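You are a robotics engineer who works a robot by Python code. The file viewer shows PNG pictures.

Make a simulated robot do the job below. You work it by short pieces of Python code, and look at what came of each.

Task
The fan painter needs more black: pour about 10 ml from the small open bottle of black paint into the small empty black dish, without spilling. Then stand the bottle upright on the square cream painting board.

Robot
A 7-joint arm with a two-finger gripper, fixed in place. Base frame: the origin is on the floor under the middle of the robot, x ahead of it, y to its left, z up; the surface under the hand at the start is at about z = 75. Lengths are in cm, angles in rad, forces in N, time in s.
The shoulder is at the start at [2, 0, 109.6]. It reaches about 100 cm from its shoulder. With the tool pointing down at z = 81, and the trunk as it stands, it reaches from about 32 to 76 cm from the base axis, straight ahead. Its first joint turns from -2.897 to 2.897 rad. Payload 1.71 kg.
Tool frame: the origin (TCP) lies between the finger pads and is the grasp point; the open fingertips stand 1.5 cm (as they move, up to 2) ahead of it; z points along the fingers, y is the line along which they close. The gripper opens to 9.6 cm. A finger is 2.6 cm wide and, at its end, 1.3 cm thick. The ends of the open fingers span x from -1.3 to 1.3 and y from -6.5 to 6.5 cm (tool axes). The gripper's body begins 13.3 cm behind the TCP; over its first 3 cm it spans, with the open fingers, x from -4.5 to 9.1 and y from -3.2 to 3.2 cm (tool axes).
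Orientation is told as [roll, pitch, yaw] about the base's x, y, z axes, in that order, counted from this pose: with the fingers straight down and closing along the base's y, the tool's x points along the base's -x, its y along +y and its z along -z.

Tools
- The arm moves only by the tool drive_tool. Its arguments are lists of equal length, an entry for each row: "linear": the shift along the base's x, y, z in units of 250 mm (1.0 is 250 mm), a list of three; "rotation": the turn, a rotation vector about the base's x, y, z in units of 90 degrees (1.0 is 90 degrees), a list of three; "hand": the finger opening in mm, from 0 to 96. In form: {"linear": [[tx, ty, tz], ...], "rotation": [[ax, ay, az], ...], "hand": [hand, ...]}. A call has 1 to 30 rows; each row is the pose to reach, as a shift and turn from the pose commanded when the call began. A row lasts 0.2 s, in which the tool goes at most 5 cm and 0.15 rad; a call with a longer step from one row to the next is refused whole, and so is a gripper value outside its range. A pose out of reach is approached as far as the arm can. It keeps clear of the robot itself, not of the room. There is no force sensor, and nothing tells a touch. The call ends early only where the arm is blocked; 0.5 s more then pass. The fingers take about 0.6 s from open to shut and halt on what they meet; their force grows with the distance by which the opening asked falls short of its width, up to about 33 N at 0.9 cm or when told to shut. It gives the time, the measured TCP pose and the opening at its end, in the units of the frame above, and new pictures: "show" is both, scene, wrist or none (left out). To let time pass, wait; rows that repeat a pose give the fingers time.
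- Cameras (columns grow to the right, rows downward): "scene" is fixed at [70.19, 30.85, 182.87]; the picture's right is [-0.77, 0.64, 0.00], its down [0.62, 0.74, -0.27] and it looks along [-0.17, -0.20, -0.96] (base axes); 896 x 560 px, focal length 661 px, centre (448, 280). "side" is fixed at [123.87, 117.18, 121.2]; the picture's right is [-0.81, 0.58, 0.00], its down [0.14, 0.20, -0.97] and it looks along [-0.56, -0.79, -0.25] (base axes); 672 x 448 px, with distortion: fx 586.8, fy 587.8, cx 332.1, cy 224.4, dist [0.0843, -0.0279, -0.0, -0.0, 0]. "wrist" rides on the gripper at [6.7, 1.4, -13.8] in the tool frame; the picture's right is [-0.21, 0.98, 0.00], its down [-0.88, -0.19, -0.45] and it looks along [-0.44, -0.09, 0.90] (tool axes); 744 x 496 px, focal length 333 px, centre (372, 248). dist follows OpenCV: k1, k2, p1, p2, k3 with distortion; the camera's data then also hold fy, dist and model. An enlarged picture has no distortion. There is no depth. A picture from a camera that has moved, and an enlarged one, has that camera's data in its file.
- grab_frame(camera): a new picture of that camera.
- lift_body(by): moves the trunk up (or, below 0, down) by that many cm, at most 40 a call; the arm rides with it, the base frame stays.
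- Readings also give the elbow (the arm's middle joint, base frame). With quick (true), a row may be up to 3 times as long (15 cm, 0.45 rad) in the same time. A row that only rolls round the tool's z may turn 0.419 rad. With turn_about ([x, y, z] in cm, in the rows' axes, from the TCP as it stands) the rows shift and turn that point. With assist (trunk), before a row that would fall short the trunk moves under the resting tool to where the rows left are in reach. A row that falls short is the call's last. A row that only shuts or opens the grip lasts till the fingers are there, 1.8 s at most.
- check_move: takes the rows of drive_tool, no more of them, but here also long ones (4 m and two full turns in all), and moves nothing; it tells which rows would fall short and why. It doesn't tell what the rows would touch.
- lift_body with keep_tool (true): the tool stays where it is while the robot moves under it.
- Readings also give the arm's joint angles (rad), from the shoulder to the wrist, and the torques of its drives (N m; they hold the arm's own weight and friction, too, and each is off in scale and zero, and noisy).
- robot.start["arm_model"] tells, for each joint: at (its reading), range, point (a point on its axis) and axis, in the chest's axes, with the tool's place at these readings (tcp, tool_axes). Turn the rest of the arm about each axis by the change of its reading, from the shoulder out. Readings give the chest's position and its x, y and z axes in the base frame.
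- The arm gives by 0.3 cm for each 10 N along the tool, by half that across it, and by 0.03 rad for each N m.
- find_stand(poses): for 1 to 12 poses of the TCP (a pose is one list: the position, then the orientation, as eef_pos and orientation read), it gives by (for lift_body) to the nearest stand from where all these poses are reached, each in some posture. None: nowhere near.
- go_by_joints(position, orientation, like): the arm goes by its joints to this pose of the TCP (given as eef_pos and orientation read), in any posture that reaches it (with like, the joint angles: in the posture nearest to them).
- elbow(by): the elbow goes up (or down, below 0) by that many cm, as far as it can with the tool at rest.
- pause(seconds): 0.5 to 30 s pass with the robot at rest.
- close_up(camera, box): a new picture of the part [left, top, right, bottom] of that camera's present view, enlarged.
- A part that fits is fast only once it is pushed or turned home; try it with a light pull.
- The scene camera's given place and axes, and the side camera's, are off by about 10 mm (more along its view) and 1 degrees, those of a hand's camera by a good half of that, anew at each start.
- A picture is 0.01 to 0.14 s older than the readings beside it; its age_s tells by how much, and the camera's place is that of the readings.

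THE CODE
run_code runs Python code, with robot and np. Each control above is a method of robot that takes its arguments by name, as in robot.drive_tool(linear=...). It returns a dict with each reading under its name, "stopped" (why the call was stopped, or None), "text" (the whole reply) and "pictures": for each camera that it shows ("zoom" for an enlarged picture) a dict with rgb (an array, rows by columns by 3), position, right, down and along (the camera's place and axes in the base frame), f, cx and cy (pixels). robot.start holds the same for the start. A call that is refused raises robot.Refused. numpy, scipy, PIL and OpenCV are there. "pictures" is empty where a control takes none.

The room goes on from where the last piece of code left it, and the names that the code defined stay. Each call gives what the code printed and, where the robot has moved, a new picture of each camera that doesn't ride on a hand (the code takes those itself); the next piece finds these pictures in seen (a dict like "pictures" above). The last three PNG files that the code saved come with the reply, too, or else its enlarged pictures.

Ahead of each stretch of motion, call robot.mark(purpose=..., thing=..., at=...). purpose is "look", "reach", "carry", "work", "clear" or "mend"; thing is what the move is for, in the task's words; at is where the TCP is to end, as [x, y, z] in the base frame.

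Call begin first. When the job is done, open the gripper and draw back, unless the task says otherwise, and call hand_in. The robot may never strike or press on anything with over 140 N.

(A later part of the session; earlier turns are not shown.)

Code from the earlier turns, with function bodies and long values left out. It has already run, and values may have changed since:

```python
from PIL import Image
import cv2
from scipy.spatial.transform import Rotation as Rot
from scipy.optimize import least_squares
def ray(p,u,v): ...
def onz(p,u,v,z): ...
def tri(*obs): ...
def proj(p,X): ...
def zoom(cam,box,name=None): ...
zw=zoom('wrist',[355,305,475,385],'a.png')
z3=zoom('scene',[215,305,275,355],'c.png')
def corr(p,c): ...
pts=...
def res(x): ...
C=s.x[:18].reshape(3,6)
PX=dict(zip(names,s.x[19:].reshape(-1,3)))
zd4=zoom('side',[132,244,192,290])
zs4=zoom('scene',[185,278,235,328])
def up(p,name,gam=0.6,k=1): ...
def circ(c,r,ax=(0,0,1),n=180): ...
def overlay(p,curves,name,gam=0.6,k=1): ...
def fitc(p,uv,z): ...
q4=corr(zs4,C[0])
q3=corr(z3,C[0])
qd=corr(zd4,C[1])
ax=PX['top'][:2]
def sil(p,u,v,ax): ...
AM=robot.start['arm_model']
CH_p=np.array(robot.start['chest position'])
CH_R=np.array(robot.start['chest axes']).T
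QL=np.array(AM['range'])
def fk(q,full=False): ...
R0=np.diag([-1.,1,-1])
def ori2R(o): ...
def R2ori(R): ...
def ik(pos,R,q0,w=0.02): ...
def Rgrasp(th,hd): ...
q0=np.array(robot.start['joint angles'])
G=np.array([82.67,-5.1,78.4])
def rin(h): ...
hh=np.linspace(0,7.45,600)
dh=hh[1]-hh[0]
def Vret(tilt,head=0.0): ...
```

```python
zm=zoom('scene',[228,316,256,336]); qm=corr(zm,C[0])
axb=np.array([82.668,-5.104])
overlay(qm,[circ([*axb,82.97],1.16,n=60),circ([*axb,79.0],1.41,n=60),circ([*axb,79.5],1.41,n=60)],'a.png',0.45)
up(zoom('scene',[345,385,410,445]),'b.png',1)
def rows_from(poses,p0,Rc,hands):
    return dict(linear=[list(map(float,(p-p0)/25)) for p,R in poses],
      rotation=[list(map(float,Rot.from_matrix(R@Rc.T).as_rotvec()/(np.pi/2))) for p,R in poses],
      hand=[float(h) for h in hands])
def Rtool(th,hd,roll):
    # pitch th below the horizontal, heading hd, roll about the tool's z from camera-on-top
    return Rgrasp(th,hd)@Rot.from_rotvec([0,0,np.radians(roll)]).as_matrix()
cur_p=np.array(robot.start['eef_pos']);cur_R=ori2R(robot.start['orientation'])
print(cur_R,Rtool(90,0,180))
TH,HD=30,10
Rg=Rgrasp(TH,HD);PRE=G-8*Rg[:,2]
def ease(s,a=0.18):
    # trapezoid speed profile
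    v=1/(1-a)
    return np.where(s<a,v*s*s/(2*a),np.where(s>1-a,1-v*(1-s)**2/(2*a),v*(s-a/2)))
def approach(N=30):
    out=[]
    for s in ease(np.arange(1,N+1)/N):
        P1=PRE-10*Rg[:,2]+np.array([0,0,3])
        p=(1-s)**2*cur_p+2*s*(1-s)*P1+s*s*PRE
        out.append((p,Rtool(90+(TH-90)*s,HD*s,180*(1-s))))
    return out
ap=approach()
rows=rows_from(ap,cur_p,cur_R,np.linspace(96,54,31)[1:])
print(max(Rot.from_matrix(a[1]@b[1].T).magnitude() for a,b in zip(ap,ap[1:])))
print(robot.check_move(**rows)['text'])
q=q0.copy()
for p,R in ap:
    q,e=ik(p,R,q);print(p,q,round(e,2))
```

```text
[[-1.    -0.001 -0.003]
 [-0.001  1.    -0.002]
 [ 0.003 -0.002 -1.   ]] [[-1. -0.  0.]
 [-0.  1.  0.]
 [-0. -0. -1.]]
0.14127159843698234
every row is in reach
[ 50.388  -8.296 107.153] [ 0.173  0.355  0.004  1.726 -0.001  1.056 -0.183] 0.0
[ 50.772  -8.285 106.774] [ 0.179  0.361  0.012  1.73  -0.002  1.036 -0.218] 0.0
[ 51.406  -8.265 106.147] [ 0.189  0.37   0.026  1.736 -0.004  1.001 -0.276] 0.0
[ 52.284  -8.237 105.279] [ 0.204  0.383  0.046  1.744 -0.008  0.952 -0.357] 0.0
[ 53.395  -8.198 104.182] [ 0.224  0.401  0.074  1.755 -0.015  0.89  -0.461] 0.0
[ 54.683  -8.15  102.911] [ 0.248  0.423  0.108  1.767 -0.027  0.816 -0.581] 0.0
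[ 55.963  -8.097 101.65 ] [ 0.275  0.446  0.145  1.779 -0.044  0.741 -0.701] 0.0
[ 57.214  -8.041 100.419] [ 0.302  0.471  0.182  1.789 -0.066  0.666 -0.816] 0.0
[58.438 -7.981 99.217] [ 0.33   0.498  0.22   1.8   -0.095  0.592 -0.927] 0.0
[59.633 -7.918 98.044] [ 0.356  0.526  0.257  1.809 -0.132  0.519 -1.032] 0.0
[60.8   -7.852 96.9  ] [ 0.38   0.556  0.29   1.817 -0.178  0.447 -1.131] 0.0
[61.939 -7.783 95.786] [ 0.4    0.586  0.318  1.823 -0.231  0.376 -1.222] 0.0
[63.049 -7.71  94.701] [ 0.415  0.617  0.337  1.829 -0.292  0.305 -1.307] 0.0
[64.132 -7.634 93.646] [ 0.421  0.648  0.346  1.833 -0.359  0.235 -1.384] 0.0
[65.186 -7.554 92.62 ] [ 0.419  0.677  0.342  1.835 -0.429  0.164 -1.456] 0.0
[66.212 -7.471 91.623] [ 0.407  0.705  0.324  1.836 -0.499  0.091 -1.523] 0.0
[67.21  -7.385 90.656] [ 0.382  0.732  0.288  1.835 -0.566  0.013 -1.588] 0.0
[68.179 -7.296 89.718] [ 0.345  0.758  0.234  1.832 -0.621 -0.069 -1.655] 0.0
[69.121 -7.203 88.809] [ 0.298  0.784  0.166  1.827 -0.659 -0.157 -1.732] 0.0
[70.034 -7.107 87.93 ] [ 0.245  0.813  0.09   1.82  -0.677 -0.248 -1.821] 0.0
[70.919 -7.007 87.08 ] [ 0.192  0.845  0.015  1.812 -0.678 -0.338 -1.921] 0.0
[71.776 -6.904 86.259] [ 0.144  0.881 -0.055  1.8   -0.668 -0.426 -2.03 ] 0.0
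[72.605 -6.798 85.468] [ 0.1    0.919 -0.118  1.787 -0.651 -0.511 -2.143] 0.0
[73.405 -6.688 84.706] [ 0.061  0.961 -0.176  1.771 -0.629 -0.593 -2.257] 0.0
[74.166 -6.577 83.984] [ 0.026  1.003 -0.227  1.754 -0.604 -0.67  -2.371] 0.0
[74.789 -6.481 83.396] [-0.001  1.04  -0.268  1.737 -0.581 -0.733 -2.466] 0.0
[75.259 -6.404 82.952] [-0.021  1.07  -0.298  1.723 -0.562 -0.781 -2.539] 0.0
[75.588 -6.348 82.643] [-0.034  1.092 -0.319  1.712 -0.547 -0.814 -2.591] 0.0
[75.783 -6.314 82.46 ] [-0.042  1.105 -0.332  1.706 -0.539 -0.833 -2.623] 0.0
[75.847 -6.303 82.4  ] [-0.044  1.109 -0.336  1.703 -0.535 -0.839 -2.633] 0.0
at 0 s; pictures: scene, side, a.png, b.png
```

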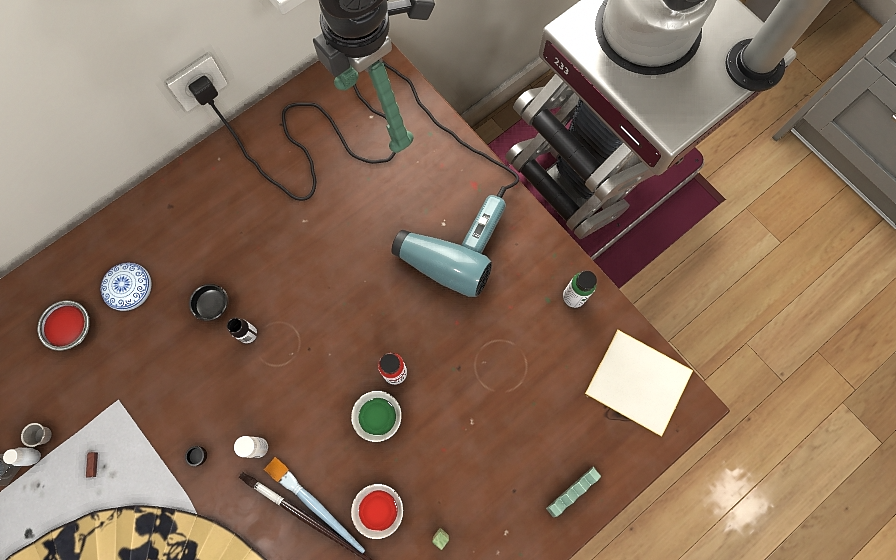

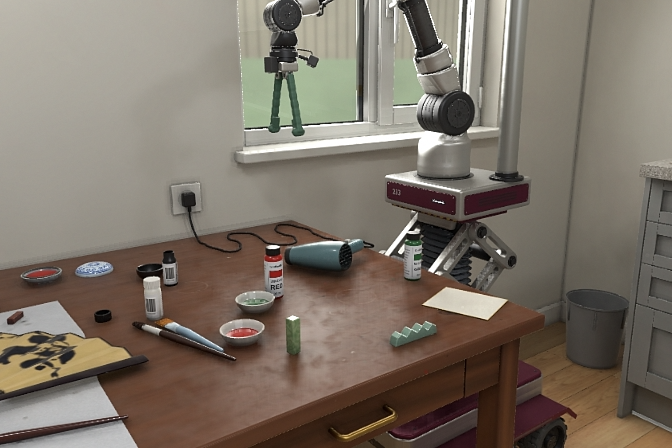

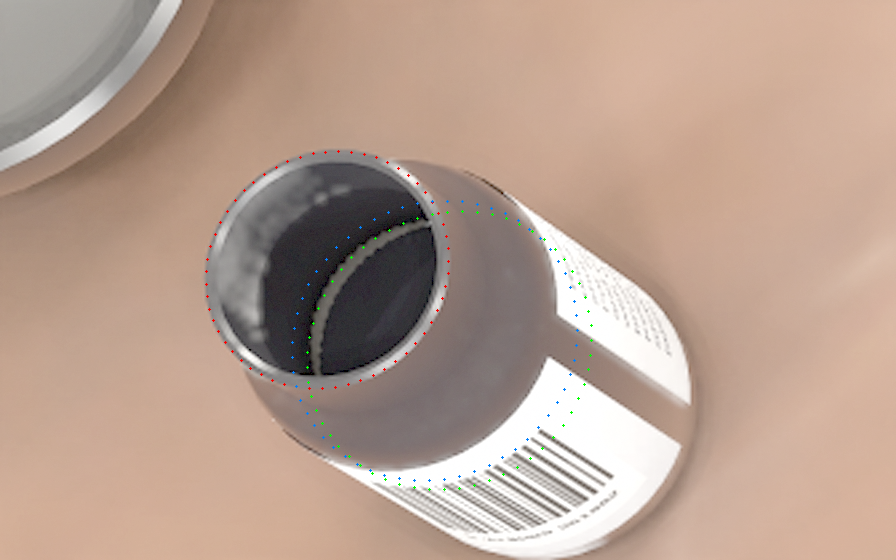

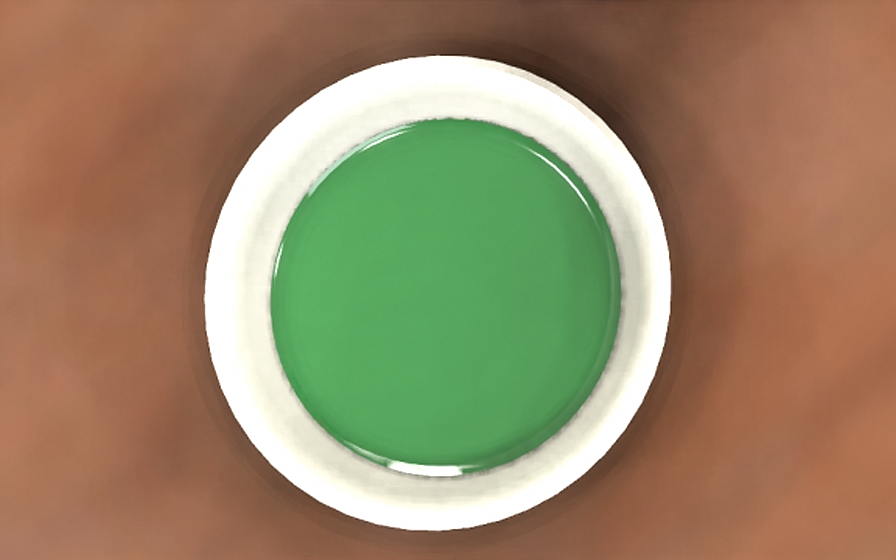

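```python
def sm(x): x=np.clip(x,0,1);return x*x*(3-2*x)
HD=8;Rg=Rgrasp(TH,HD);PRE=G-8*Rg[:,2]
def approach(N=30):
    out=[]
    for s in ease(np.arange(1,N+1)/N,0.12):
        P1=PRE-10*Rg[:,2]+np.array([0,0,3])
        p=(1-s)**2*cur_p+2*s*(1-s)*P1+s*s*PRE
        az=np.degrees(np.arctan2(p[1],p[0]));hd=az+(HD-az)*sm((s-0.55)/0.45)
        out.append((p,Rtool(90+(TH-90)*s,hd,170.6*(1-s))))
    return out
print(Rot.from_matrix(Rtool(90,-9.4,170.6)@cur_R.T).magnitude())
ap=approach()
print(max(Rot.from_matrix(a[1]@b[1].T).magnitude() for a,b in zip([(0,cur_R)]+ap,ap)))
rows=rows_from(ap,cur_p,cur_R,np.linspace(96,54,31)[1:])
t=robot.check_move(**rows)['text'];print(t)
q=q0.copy()
for i,(p,R) in enumerate(ap):
    q,e=ik(p,R,q)
    if i%3==2: print(p,q)
if 'every row is in reach' in t:
    robot.mark(purpose='reach',thing='small open bottle of black paint',at=[float(x) for x in G])
    r=robot.drive_tool(**rows,show='wrist');print(r['text'])
    cmd_p,cmd_R=ap[-1]
    w1=r['pictures']['wrist'];r1=r;Image.fromarray(w1['rgb']).save('a.png')
    print(PRE,R2ori(Rg))
```

```text
0.0037424585390711898
0.14162185420289478
every row is in reach
[ 51.848  -8.202 105.701] [ 0.188  0.376  0.032  1.742 -0.014  0.975 -0.3  ]
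[ 55.448  -7.968 102.134] [ 0.232  0.434  0.109  1.779 -0.068  0.766 -0.587]
[58.894 -7.725 98.733] [ 0.271  0.501  0.18   1.811 -0.167  0.556 -0.841]
[62.122 -7.478 95.562] [ 0.278  0.574  0.207  1.836 -0.322  0.351 -1.04 ]
[65.134 -7.226 92.62 ] [ 0.21   0.647  0.128  1.851 -0.511  0.14  -1.182]
[67.929 -6.969 89.907] [ 0.043  0.731 -0.092  1.854 -0.64  -0.106 -1.335]
[70.507 -6.709 87.424] [-0.098  0.848 -0.31   1.839 -0.667 -0.381 -1.606]
[72.868 -6.443 85.17 ] [-0.18   0.988 -0.467  1.8   -0.635 -0.646 -1.928]
[74.978 -6.178 83.177] [-0.238  1.137 -0.586  1.743 -0.544 -0.865 -2.244]
[75.809 -6.064 82.4  ] [-0.264  1.202 -0.632  1.716 -0.48  -0.937 -2.372]
time: 7.2
eef_pos: [75.57, -6.11, 82.67]
orientation: [-0.003, 1.045, -3.007]
width: 5.38
joint angles: [-0.312, 1.185, -0.688, 1.794, -0.459, -0.998, -2.356]
joint torques: [-0.24, -25.96, -6.38, -2.96, 0.78, -0.96, -0.01]
elbow: [39.47, 9.39, 122.02]
joints allow a turn about the tool's z of: [6.283, -1.745]
trunk travel left (down, up): [-17.5, 21.1]
chest position: [1.9, 0.03, 109.53]
chest axes: [[0.9999, -0.0003, -0.0167], [0.0003, 1.0, 0.0], [0.0167, 0.0, 0.9999]]
[75.809 -6.064 82.4  ] [ 0.     1.047 -3.002]
at 7 s; pictures: scene, side, a.png
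```

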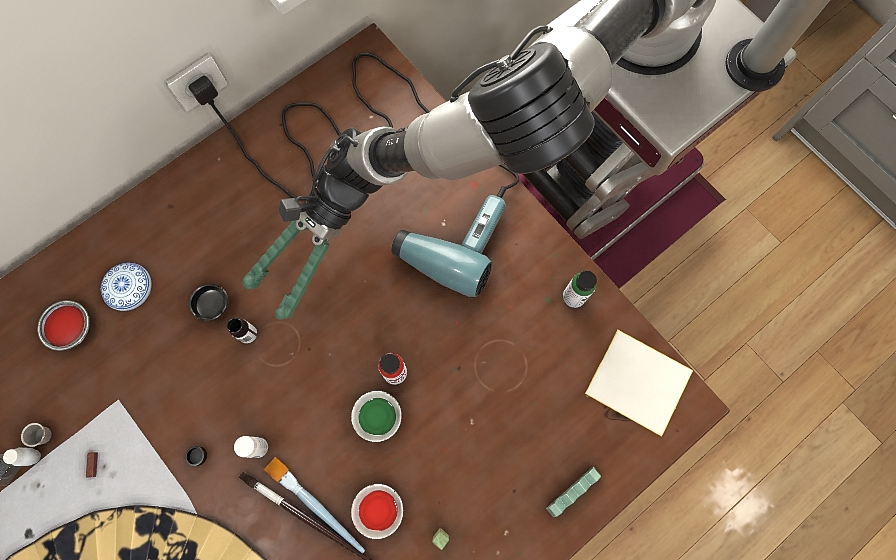

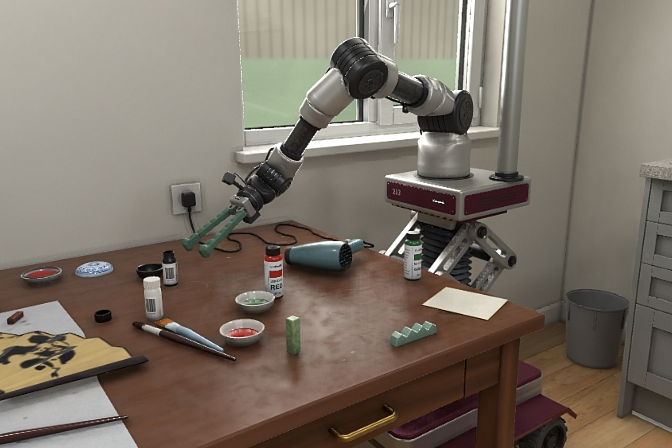

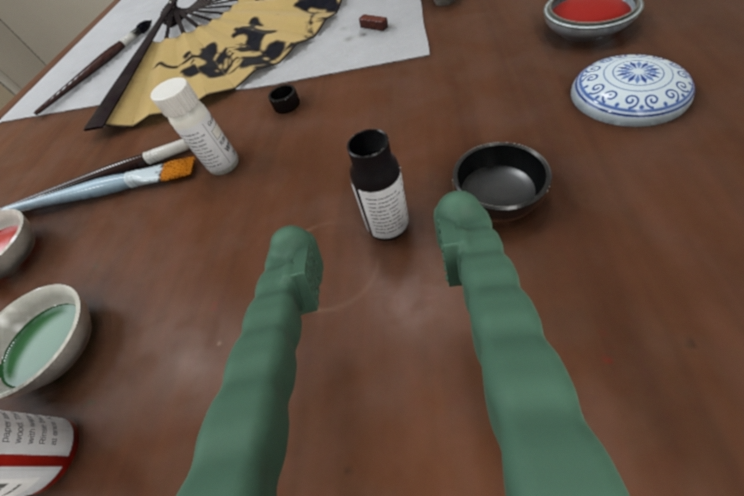

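```python
w1a=zoom('wrist',[330,110,570,270],'a.png')
w1b=zoom('wrist',[250,0,700,300],'b.png')
s1a=zoom('scene',[180,250,340,350],'c.png')
d1a=zoom('side',[130,205,250,295])
```

```text
at 7 s; pictures: a.png, b.png, c.png
```

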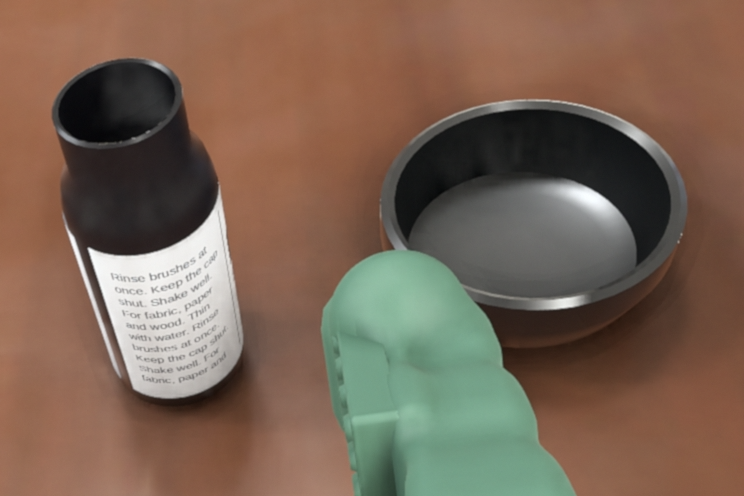

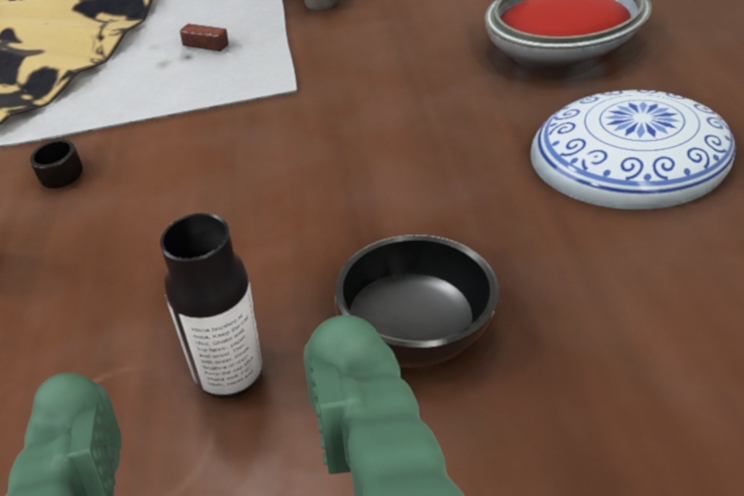

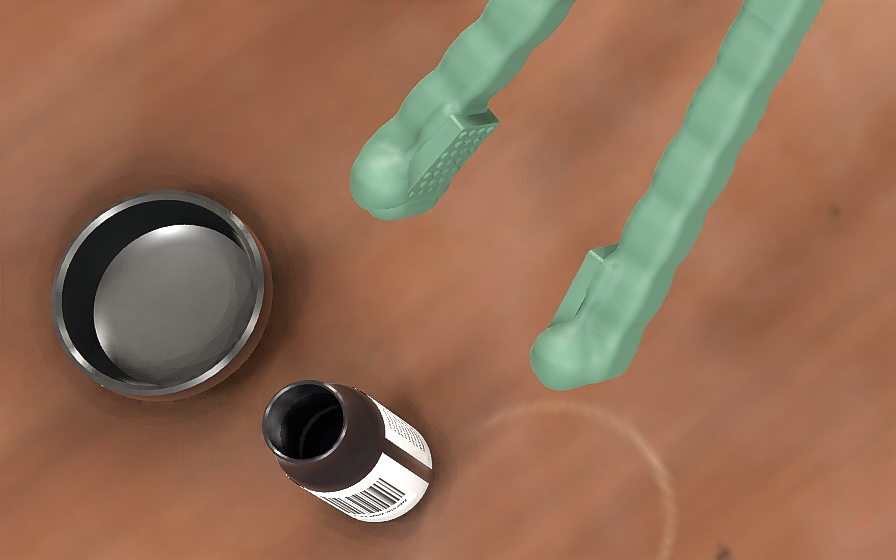

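```python
up(d1a,'a.png',0.8)
w1c=zoom('wrist',[240,170,510,350],'b.png')
w1d=zoom('wrist',[320,118,430,248]);up(w1d,'c.png',0.5)
```

```text
at 7 s; pictures: a.png, b.png, c.png
```

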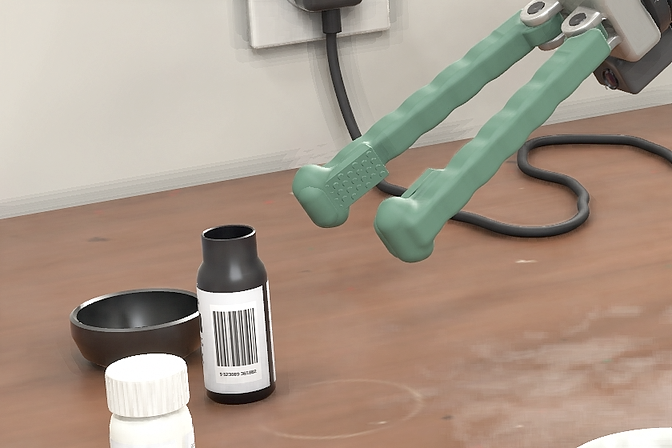

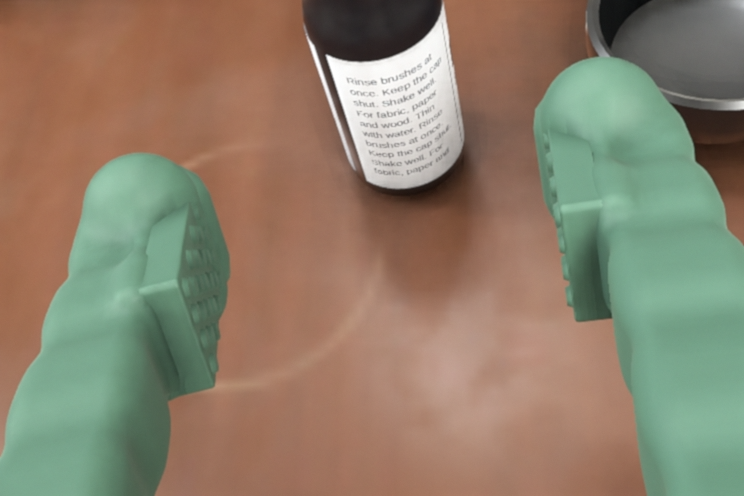

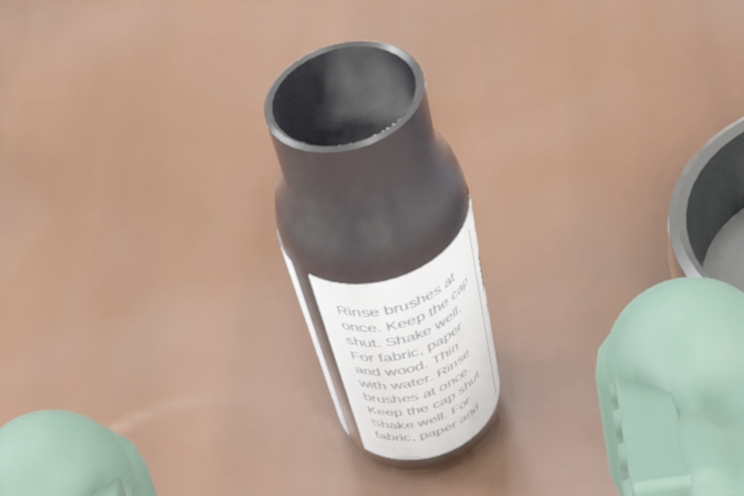

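```python
def corrw(p,c):
    B=np.c_[p['right'],p['down'],p['along']]
    return corr(p,np.r_[B@c[:3],B@c[3:]])
def cc(ci,p,c): return corrw(p,c[2]) if ci==2 else corr(p,c[ci])
pts2={k:(list(v[0]),v[1]) for k,v in pts.items()}
for k in('top','dish'): pts2.pop(k)
pts2['paper'][0].append((2,w1b,297,91));pts2['blue'][0].append((2,w1b,642,119));pts2['cap'][0].append((2,w1b,53,153))
fR=pts2.pop('fR');fL=pts2.pop('fL');pts2['fR']=fR;pts2['fL']=fL
names=list(pts2);X0=np.array([PX[n] for n in names])
T1p=np.array(r1['eef_pos']);T1R=ori2R(r1['orientation'])
pad=[(2,w1c,561,206,1,1),(2,w1c,576,321,-1,1),(2,w1c,177,281,1,-1),(2,w1c,214,387,-1,-1),
     (0,s1a,466,129,1,1),(0,s1a,499,123,-1,1),(0,s1a,589,250,1,-1),(1,d1a,371,146,1,1),(1,d1a,389,173,-1,1),(1,d1a,428,168,1,-1)]
# outer edge points of the rims
rimtop=[(0,z3,[(245,235),(335,145),(415,220),(325,311)]),(1,zd4,[(343.5,82.5),(450.5,74),(400,61),(390,93)]),
        (2,zw,[(478,366),(574,358),(525,327),(527,399)]),(2,w1d,[(265,112),(426,85),(362,41),(325,153)])]
rimdish=[(0,zs4,[(217,290),(450,67),(641,255),(405,478),(290,135),(590,125),(570,415),(265,415)]),(1,zd4,[(86,245),(250,185),(180,272)]),
        (2,zw,[(102,302),(325,308),(215,222),(212,392)]),(2,w1a,[(382,200),(687,205),(535,99),(540,310)])]
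def cdist(p,c,r,uv):
    cu=proj(p,circ(c,r,n=721));out=[]
    ctr=cu.mean(0)
    for u in uv:
        d=np.linalg.norm(cu-u,axis=1);i=min(d.argmin(),719);t=cu[i+1]-cu[i];n=np.array([t[1],-t[0]])/np.linalg.norm(t)
        out.append((u-cu[i])@n)
    return out
def res(x):
    c=x[:18].reshape(3,6); zt=x[18]; pc=x[19:22];top=x[22:26];di=x[26:30]; X=x[30:].reshape(-1,3); r=[]
    for i,(sp,sr) in enumerate([(0.8,0.012),(0.8,0.012),(0.4,0.007)]):
        r+=list(c[i,:3]/sp)+list(c[i,3:]/sr)
    r.append((zt-75)/0.5)
    for n,P in zip(names,X):
        for ci,p,u,v in pts2[n][0]:
            r+=list((proj(cc(ci,p,c),P)[0]-[u,v])/(4 if n[0]=='f' and len(n)==2 else 2))
        if pts2[n][1] is not None: r.append((P[2]-zt-pts2[n][1])/0.08)
    m=(X[-1]+X[-2])/2
    r+=[(m[0]-50.26)/0.15,(m[1]+8.3)/0.15,(m[2]-(107.28-0.6))/0.4]
    for ci,p,u,v,sx,sy in pad:
        r+=list((proj(cc(ci,p,c),T1p+T1R@(pc*[sx,sy,1]))[0]-[u,v])/2.5)
    for ci,p,uv in rimtop: r+=[d/2 for d in cdist(cc(ci,p,c),top[:3],top[3],uv)]
    for ci,p,uv in rimdish: r+=[d/2 for d in cdist(cc(ci,p,c),di[:3],di[3],uv)]
    return np.array(r)
s=least_squares(res,np.r_[C[0],C[1],np.zeros(6),75.3,0.8,2.6,-1.5,PX['top'],1.16,PX['dish'],3.08,X0.ravel()],loss='soft_l1')
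C2=s.x[:18].reshape(3,6);print(C2,'zt',s.x[18],s.cost);print('pad',s.x[19:22],'top',s.x[22:26],'dish',s.x[26:30])
PX2=dict(zip(names,s.x[30:].reshape(-1,3)))
for n in names: print(n,PX2[n])
print(np.round(s.fun,1))
```

```text
[[ 0.295  0.225 -0.346  0.001  0.001  0.009]
 [ 0.974 -0.291 -0.135  0.001 -0.009  0.003]
 [-0.017 -0.145  1.351  0.005 -0.009  0.006]] zt 75.04620790895306 13.300161070451118
pad [ 0.868  2.527 -2.091] top [82.783 -5.437 82.604  1.168] dish [ 84.567 -13.294  77.227   3.078]
b1 [35.296 32.607 75.357]
b2 [30.479 45.255 75.352]
b3 [41.688 49.531 75.358]
b4 [46.496 36.842 75.313]
s1 [ 42.77  -24.256  75.044]
s2 [45.721 -0.038 75.041]
s3 [ 36.641 -14.826  75.046]
s4 [ 41.828 -11.98   75.047]
s5 [ 50.575 -14.93   75.046]
s6 [36.789 -5.791 75.048]
ring [79.24   1.61  75.039]
paper [104.93   -9.885  75.163]
blue [ 93.98  -25.11   76.741]
cap [99.959  5.455 76.529]
switch [41.681  5.258 80.603]
fR [ 50.218  -2.685 106.982]
fL [ 50.242 -14.137 106.954]
[ 0.4  0.3 -0.4  0.1  0.1  0.8  1.2 -0.4 -0.2  0.1 -0.8  0.2 -0.  -0.4
  3.4  0.7 -1.3  0.9  0.1 -0.3 -0.   0.3  0.1  0.1  0.3 -0.  -0.3  0.2
  0.1  0.1 -0.1 -0.1  0.2  0.1 -0.3  0.2  0.3 -0.6 -0.4  0.2 -0.1 -0.
  0.2 -0.   0.1 -0.2  0.1  0.1 -0.1  0.6 -0.1 -0.1  0.4  0.   0.3  0.
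 -0.1  0.2  0.   0.2  0.1 -0.1  0.1  0.  -0.   0.1 -0.1 -0.   0.   0.6
  0.1 -0.3  0.5 -0.1  0.1 -0.4  0.   0.5  0.4 -0.2  0.3 -0.5  0.2 -0.2
  0.6  0.2 -0.1  0.1  0.1  0.2  0.2 -0.1 -0.5 -0.   0.1  0.6  0.4  0.2
  0.4 -0.6 -0.2 -0.2  0.3  0.4 -0.4 -0.1  0.3  0.3 -0.1 -0.   0.3  0.2
 -0.1 -0.2 -0.7  0.7 -0.1  0.4  0.3 -0.   0.   0.1  0.3 -0.2 -1.6  0.1
  0.2 -0.3 -0.1  0.  -0.2 -0.1  0.   0.1  0.3 -0.4 -0.2  0.3  0.5  0.1
  0.3 -0.6 -0.5 -0.4  0.3  0.1 -0.1 -0.1 -0.2 -0.3 -0.  -0.3 -0.5 -0.7
  0.2  0.1  0.8 -0.1 -0.7  0.6 -0.6 -0.8 -0.9  0.8  0.3  0.6 -0.2  0.5
  0.1 -0.4 -0.3]
at 7 s; pictures: none, as the robot has not moved
```

```python
TOP=s.x[22:25].copy();DISH=s.x[26:29].copy();ZT=s.x[18]
Gt=np.array([TOP[0],TOP[1],78.35])+0.3*Rg[:,2]
d=Gt-T1p;print(Gt,d)
N=8;poses=[(cmd_p+d*u,cmd_R) for u in ease(np.arange(1,N+1)/N,0.3)]
hands=list(np.linspace(54,47,5)[1:])+[47]*4
poses+= [poses[-1]]*4; hands+=[42,35,29,24]
rows=rows_from(poses,cmd_p,cmd_R,hands)
t=robot.check_move(**rows)['text'];print(t)
if 'every row is in reach' in t:
    robot.mark(purpose='reach',thing='small open bottle of black paint',at=[float(x) for x in Gt])
    r=robot.drive_tool(**rows,show='wrist');print(r['text']);r2=r
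    cmd_p,cmd_R=poses[-1]
    w2=r['pictures']['wrist'];Image.fromarray(w2['rgb']).save('a.png')
    d2a=zoom('side',[130,225,220,295],'b.png');s2a=zoom('scene',[180,270,300,360],'c.png')
```

```text
[83.041 -5.401 78.2  ] [ 7.471  0.709 -4.47 ]
every row is in reach
time: 10.6
eef_pos: [83.04, -5.36, 78.31]
orientation: [0.001, 1.044, -3.005]
width: 2.69
joint angles: [-0.25, 1.337, -0.651, 1.449, -0.469, -0.824, -2.265]
joint torques: [-0.51, -26.45, -5.83, -3.24, 0.28, -0.53, -0.05]
elbow: [40.98, 7.74, 115.89]
joints allow a turn about the tool's z of: [6.283, -1.745]
trunk travel left (down, up): [-17.5, 21.1]
chest position: [1.89, 0.03, 109.53]
chest axes: [[0.9999, -0.0002, -0.0166], [0.0002, 1.0, 0.0], [0.0166, 0.0, 0.9999]]
at 11 s; pictures: scene, side, a.png, b.png, c.png
```

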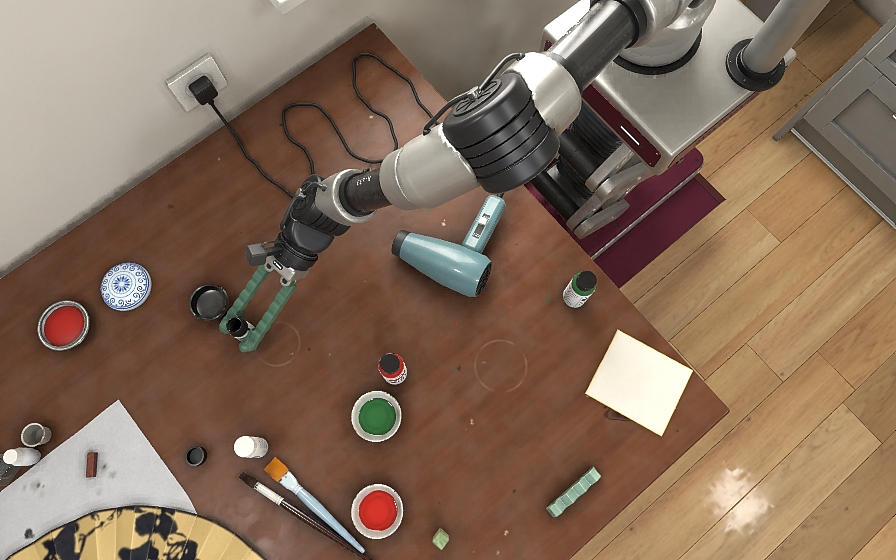

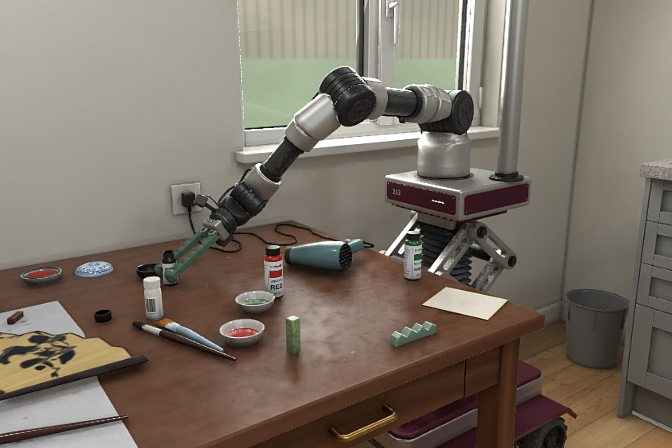

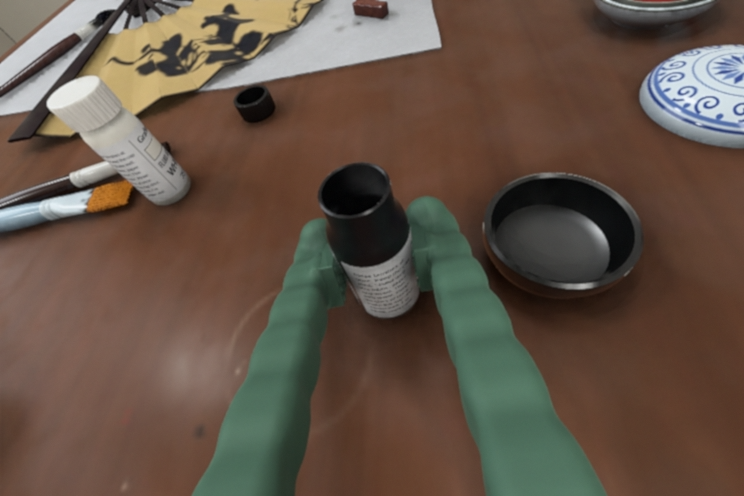

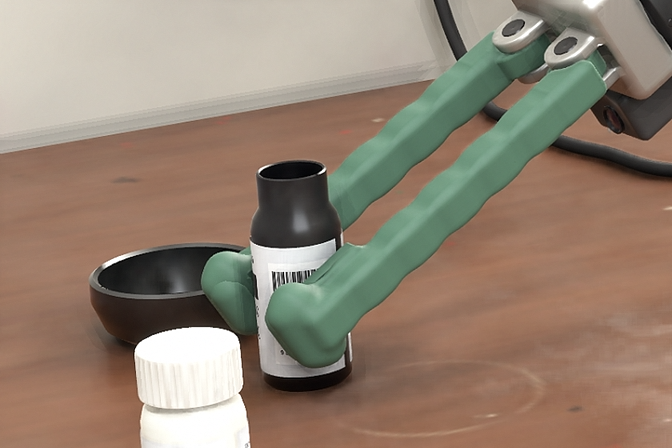

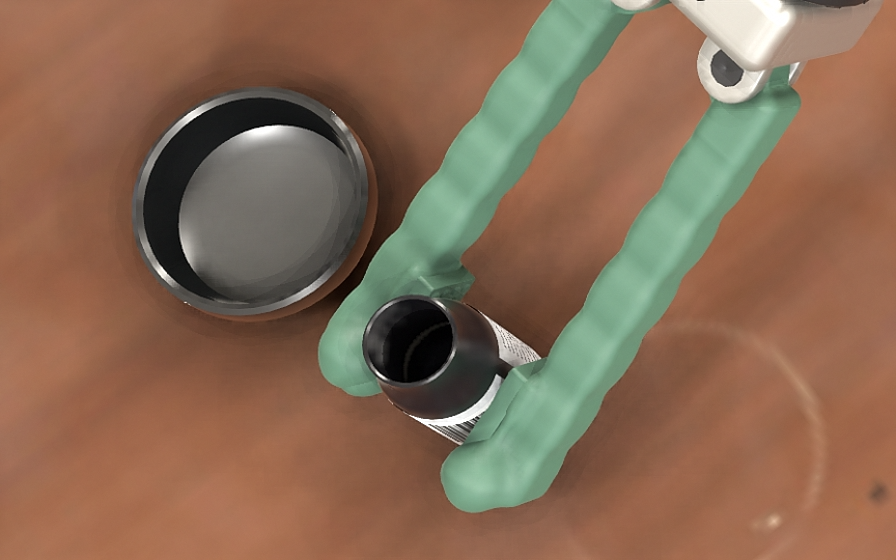

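```python
w2a=zoom('wrist',[470,160,660,310]);w2b=zoom('wrist',[290,150,450,330])
qa=corrw(w2a,C2[2]);qb=corrw(w2b,C2[2])
overlay(qa,[circ(DISH,3.078,n=90),circ(DISH,2.79,n=90),circ([*DISH[:2],75.57],2.5,n=90)],'a.png',0.5,2)
overlay(qb,[circ(TOP,1.168,n=60),circ([*TOP[:2],80.27],1.55,n=60),circ([*TOP[:2],75.55],1.55,n=60)],'b.png',0.5,2)
overlay(corr(d2a,C2[1]),[circ(TOP,1.168,n=40),circ([*TOP[:2],80.27],1.55,n=40),circ([*TOP[:2],75.55],1.55,n=40)],'c.png',0.7,2)
```

```text
at 11 s; pictures: a.png, b.png, c.png
```

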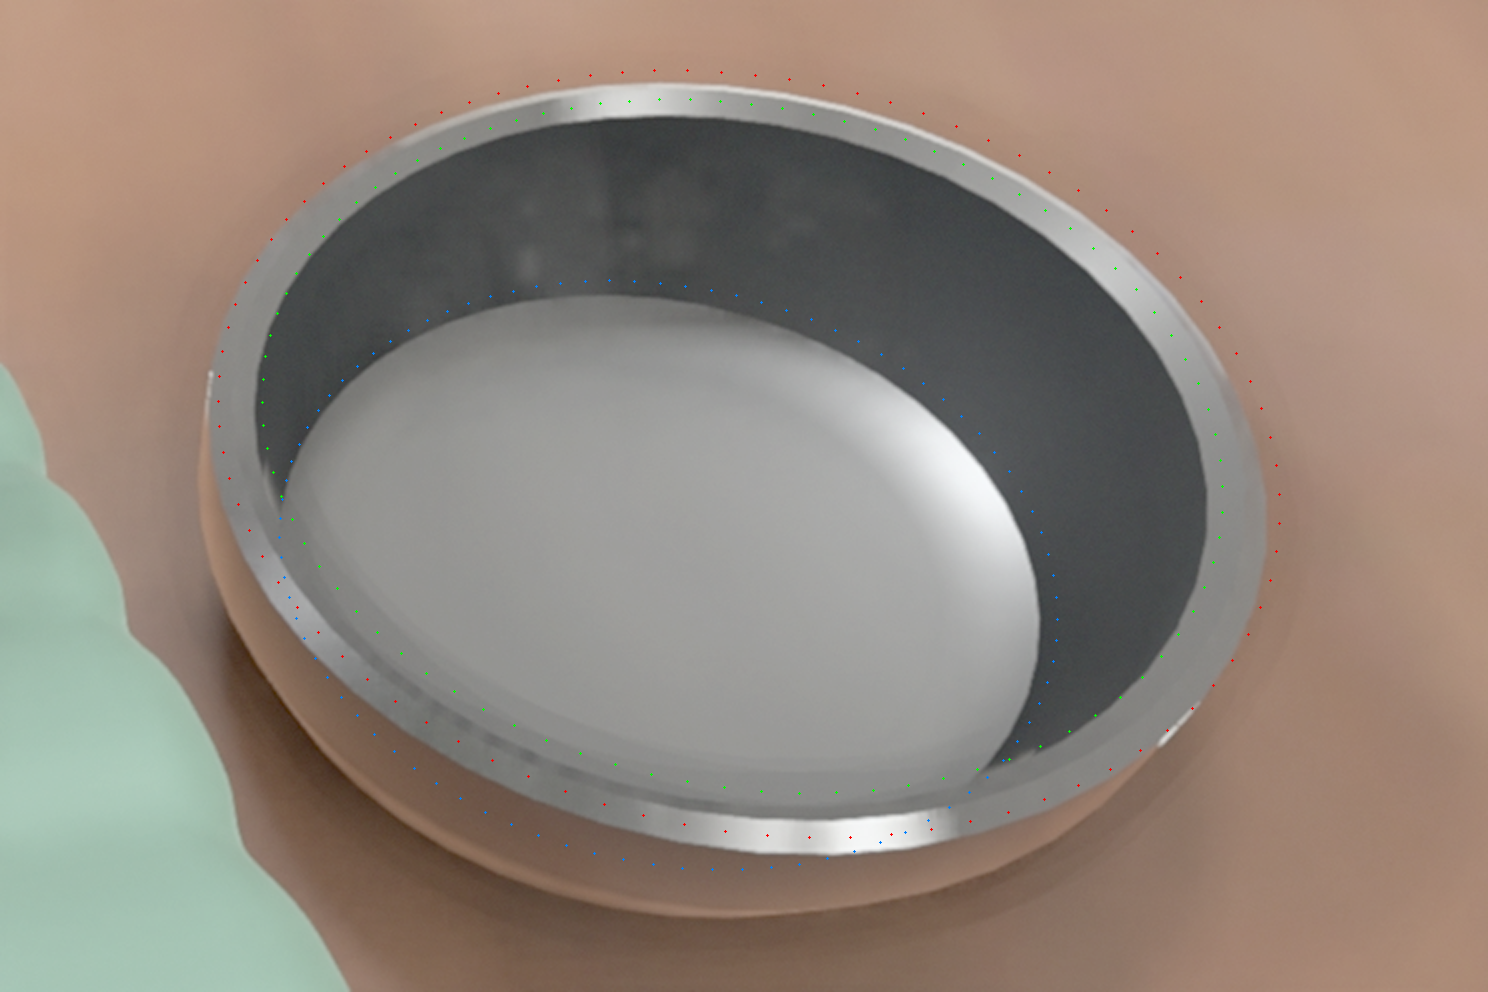

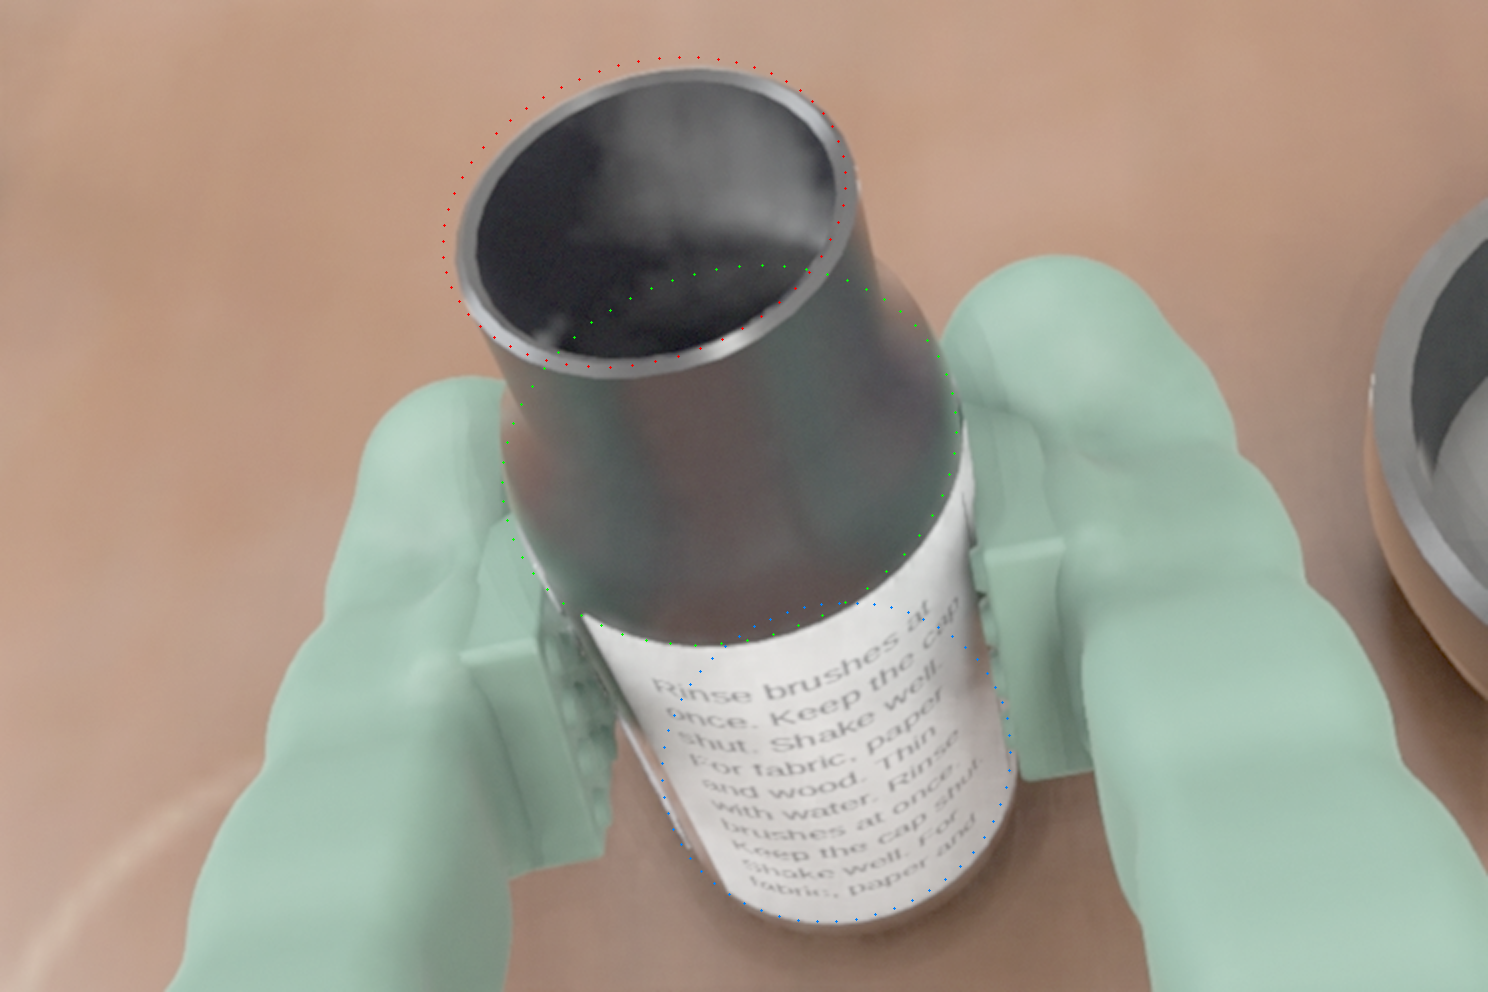

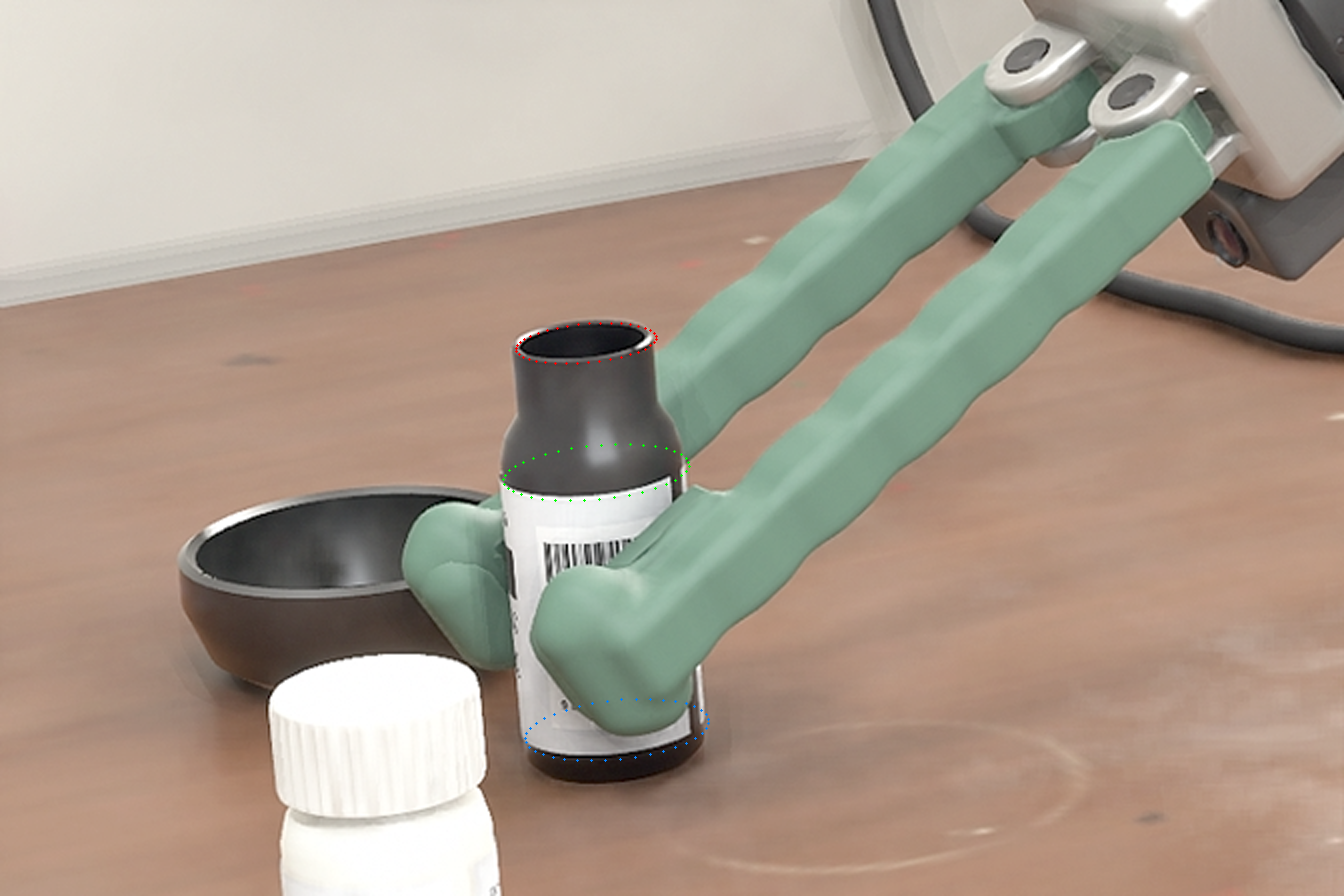

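```python
T2p=np.array(r2['eef_pos']);T2R=ori2R(r2['orientation'])
bT=T2R.T@np.array([0,0,1.]);mT=T2R.T@(TOP+[0,-0.05,0]-T2p);print(bT,mT)
OFFp=cmd_p-T2p;OFFR=cmd_R@T2R.T;print(OFFp)
from scipy.optimize import brentq
def Rroll(rho): return T2R@Rot.from_rotvec([0,0,rho]).as_matrix()
def tilt_of(R): return np.degrees(np.arccos((R@bT)[2]))
def rho_of(t): return brentq(lambda x:tilt_of(Rroll(x))-t,0,2.6)
def lipoff(R):
    b=R@bT;dn=np.array([0,0,-1.])+b[2]*b;n=np.linalg.norm(dn)
    return R@mT+(1.1*dn/n if n>1e-4 else 0)
LIPZ=80.3
def pourpose(t,back=0.5,z=None):
    R=Rroll(rho_of(t));b=R@bT;h=b[:2]/np.linalg.norm(b[:2])
    L=np.r_[DISH[:2]-back*h,LIPZ if z is None else z]
    return L-lipoff(R),R
# sample points of the fingers and bottle, tool frame
FP=[(x,sy*y,z) for sy in(-1,1) for y in(1.4,3.15) for z in np.arange(-13,2.01,0.5) for x in((-1.3,0,1.3) if z>-0.1 else (-0.95,0,0.95))]
BP=np.vstack([circ(mT-h*bT,r,bT,24) for h,r in[(0,1.17),(1.2,1.17),(1.7,1.42)]+[(h,1.56) for h in np.arange(2.2,7.6,0.48)]])
HP=np.vstack([FP,BP])
def clear(p,R):
    W=p+HP@R.T;rr=np.linalg.norm(W[:,:2]-DISH[:2],axis=1)
    return round(float(np.hypot(np.maximum(rr-3.2,0),np.maximum(W[:,2]-DISH[2],0)).min()),2),round(float(W[:,2].min()-ZT),2)
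for t in (60,68,75,80,85,90):
    p,R=pourpose(t);print(t,np.degrees(rho_of(t)),p,R@bT,clear(p,R))
pe,Re=pourpose(68);rhoe=rho_of(68)
N=18;path=[]
for u in ease(np.arange(1,N+1)/N,0.25):
    P1=T2p+[0,0,4.0];P2=pe+[-0.6,0.6,1.3]
    p=(1-u)**3*T2p+3*u*(1-u)**2*P1+3*u*u*(1-u)*P2+u**3*pe
    R=Rroll(rhoe*(0.5*sm((u-0.06)/0.94)+0.5*np.clip((u-0.1)/0.9,0,1)))
    path.append((p,R));print(p,round(tilt_of(R),1),p+lipoff(R),clear(p,R))
def cmdrows(path,hand=24):
    ps=[(p+OFFp,OFFR@R) for p,R in path]
    return rows_from(ps,cmd_p,cmd_R,[hand]*len(ps) if np.isscalar(hand) else hand),ps[-1]
rows,last=cmdrows(path)
print(max(Rot.from_matrix(a[1]@b[1].T).magnitude() for a,b in zip(path,path[1:])))
print(robot.check_move(**rows)['text'])
```

```text
[ 0.864  0.001 -0.503] [ 3.576  0.094 -2.394]
[ 0.24   0.005 -0.38 ]
code17:7: RuntimeWarning: invalid value encountered in arccos
  def tilt_of(R): return np.degrees(np.arccos((R@bT)[2]))
Traceback (most recent call last):
  File "code17", line 25, in <module>
    p,R=pourpose(t);print(t,np.degrees(rho_of(t)),p,R@bT,clear(p,R))
        ~~~~~~~~^^^
  File "code17", line 14, in pourpose
    R=Rroll(rho_of(t));b=R@bT;h=b[:2]/np.linalg.norm(b[:2])
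            ~~~~~~^^^
  File "code17", line 8, in rho_of
    def rho_of(t): return brentq(lambda x:tilt_of(Rroll(x))-t,0,2.6)
                          ~~~~~~^^^^^^^^^^^^^^^^^^^^^^^^^^^^^^^^^^^^
ValueError: The function value at x=0.0 is NaN; solver cannot continue.
at 11 s; pictures: none, as the robot has not moved
```

```python
def tilt_of(R): return np.degrees(np.arccos(np.clip((R@bT)[2],-1,1)))
for t in (60,68,75,80,85,90):
    p,R=pourpose(t);print(t,np.degrees(rho_of(t)),p,R@bT,clear(p,R))
pe,Re=pourpose(68);rhoe=rho_of(68)
N=18;path=[]
for u in ease(np.arange(1,N+1)/N,0.25):
    P1=T2p+[0,0,4.0];P2=pe+[-0.6,0.6,1.3]
    p=(1-u)**3*T2p+3*u*(1-u)**2*P1+3*u*u*(1-u)*P2+u**3*pe
    R=Rroll(rhoe*(0.5*sm((u-0.06)/0.94)+0.5*np.clip((u-0.1)/0.9,0,1)))
    path.append((p,R));print(p,round(tilt_of(R),1),p+lipoff(R),clear(p,R))
def cmdrows(path,hand=24):
    ps=[(p+OFFp,OFFR@R) for p,R in path]
    return rows_from(ps,cmd_p,cmd_R,[hand]*len(ps) if np.isscalar(hand) else hand),ps[-1]
rows,last=cmdrows(path)
print(max(Rot.from_matrix(a[1]@b[1].T).magnitude() for a,b in zip(path,path[1:])))
print(robot.check_move(**rows)['text'])
```

```text
60 70.67911481061043 [85.827 -8.688 79.101] [-0.178 -0.848  0.5  ] (0.0, 0.11)
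68 80.61622889794056 [86.134 -8.658 79.691] [-0.245 -0.894  0.375] (0.0, 0.77)
75 89.53647318360093 [86.417 -8.724 80.213] [-0.31  -0.915  0.259] (0.03, 1.43)
80 96.07860471241281 [86.625 -8.826 80.586] [-0.36  -0.917  0.174] (0.41, 1.71)
85 102.80561917651185 [86.835 -8.978 80.955] [-0.412 -0.907  0.087] (0.79, 2.0)
90 109.772311730216 [87.045 -9.181 81.317] [-0.466 -0.885  0.   ] (1.18, 2.32)
[83.041 -5.361 78.408] 0.0 [82.784 -5.488 82.702] (1.72, 0.18)
[83.048 -5.369 78.688] 0.0 [82.791 -5.496 82.982] (1.71, 0.46)
[83.079 -5.402 79.113] 0.0 [82.971 -6.621 83.407] (1.68, 0.88)
[83.16  -5.489 79.626] 1.8 [83.056 -6.837 83.88 ] (1.68, 1.34)
[83.313 -5.655 80.137] 6.2 [83.211 -7.315 84.279] (1.68, 1.75)
[83.523 -5.882 80.526] 11.6 [83.401 -7.913 84.496] (1.67, 2.03)
[83.775 -6.153 80.789] 17.7 [83.605 -8.581 84.525] (1.64, 2.21)
[84.058 -6.458 80.939] 24.3 [83.806 -9.281 84.377] (1.61, 2.32)
[84.362 -6.784 80.988] 31.1 [83.993 -9.975 84.072] (1.52, 2.38)
[84.676 -7.12  80.95 ] 38.0 [ 84.159 -10.631  83.637] (1.26, 2.19)
[84.989 -7.455 80.837] 44.7 [ 84.302 -11.221  83.102] (1.06, 1.95)
[85.29  -7.775 80.664] 51.0 [ 84.422 -11.728  82.504] (0.69, 1.69)
[85.569 -8.071 80.442] 56.7 [ 84.521 -12.142  81.88 ] (0.27, 1.45)
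[85.809 -8.323 80.193] 61.5 [ 84.6   -12.455  81.28 ] (0.0, 1.21)
[85.972 -8.492 79.978] 64.8 [ 84.65  -12.644  80.826] (0.0, 1.02)
[86.069 -8.592 79.819] 66.7 [ 84.68  -12.747  80.524] (0.0, 0.88)
[86.119 -8.643 79.723] 67.7 [ 84.695 -12.797  80.354] (0.0, 0.8)
[86.134 -8.658 79.691] 68.0 [ 84.699 -12.812  80.3  ] (0.0, 0.77)
0.14086835916200827
every row is in reach
at 11 s; pictures: scene, side
```

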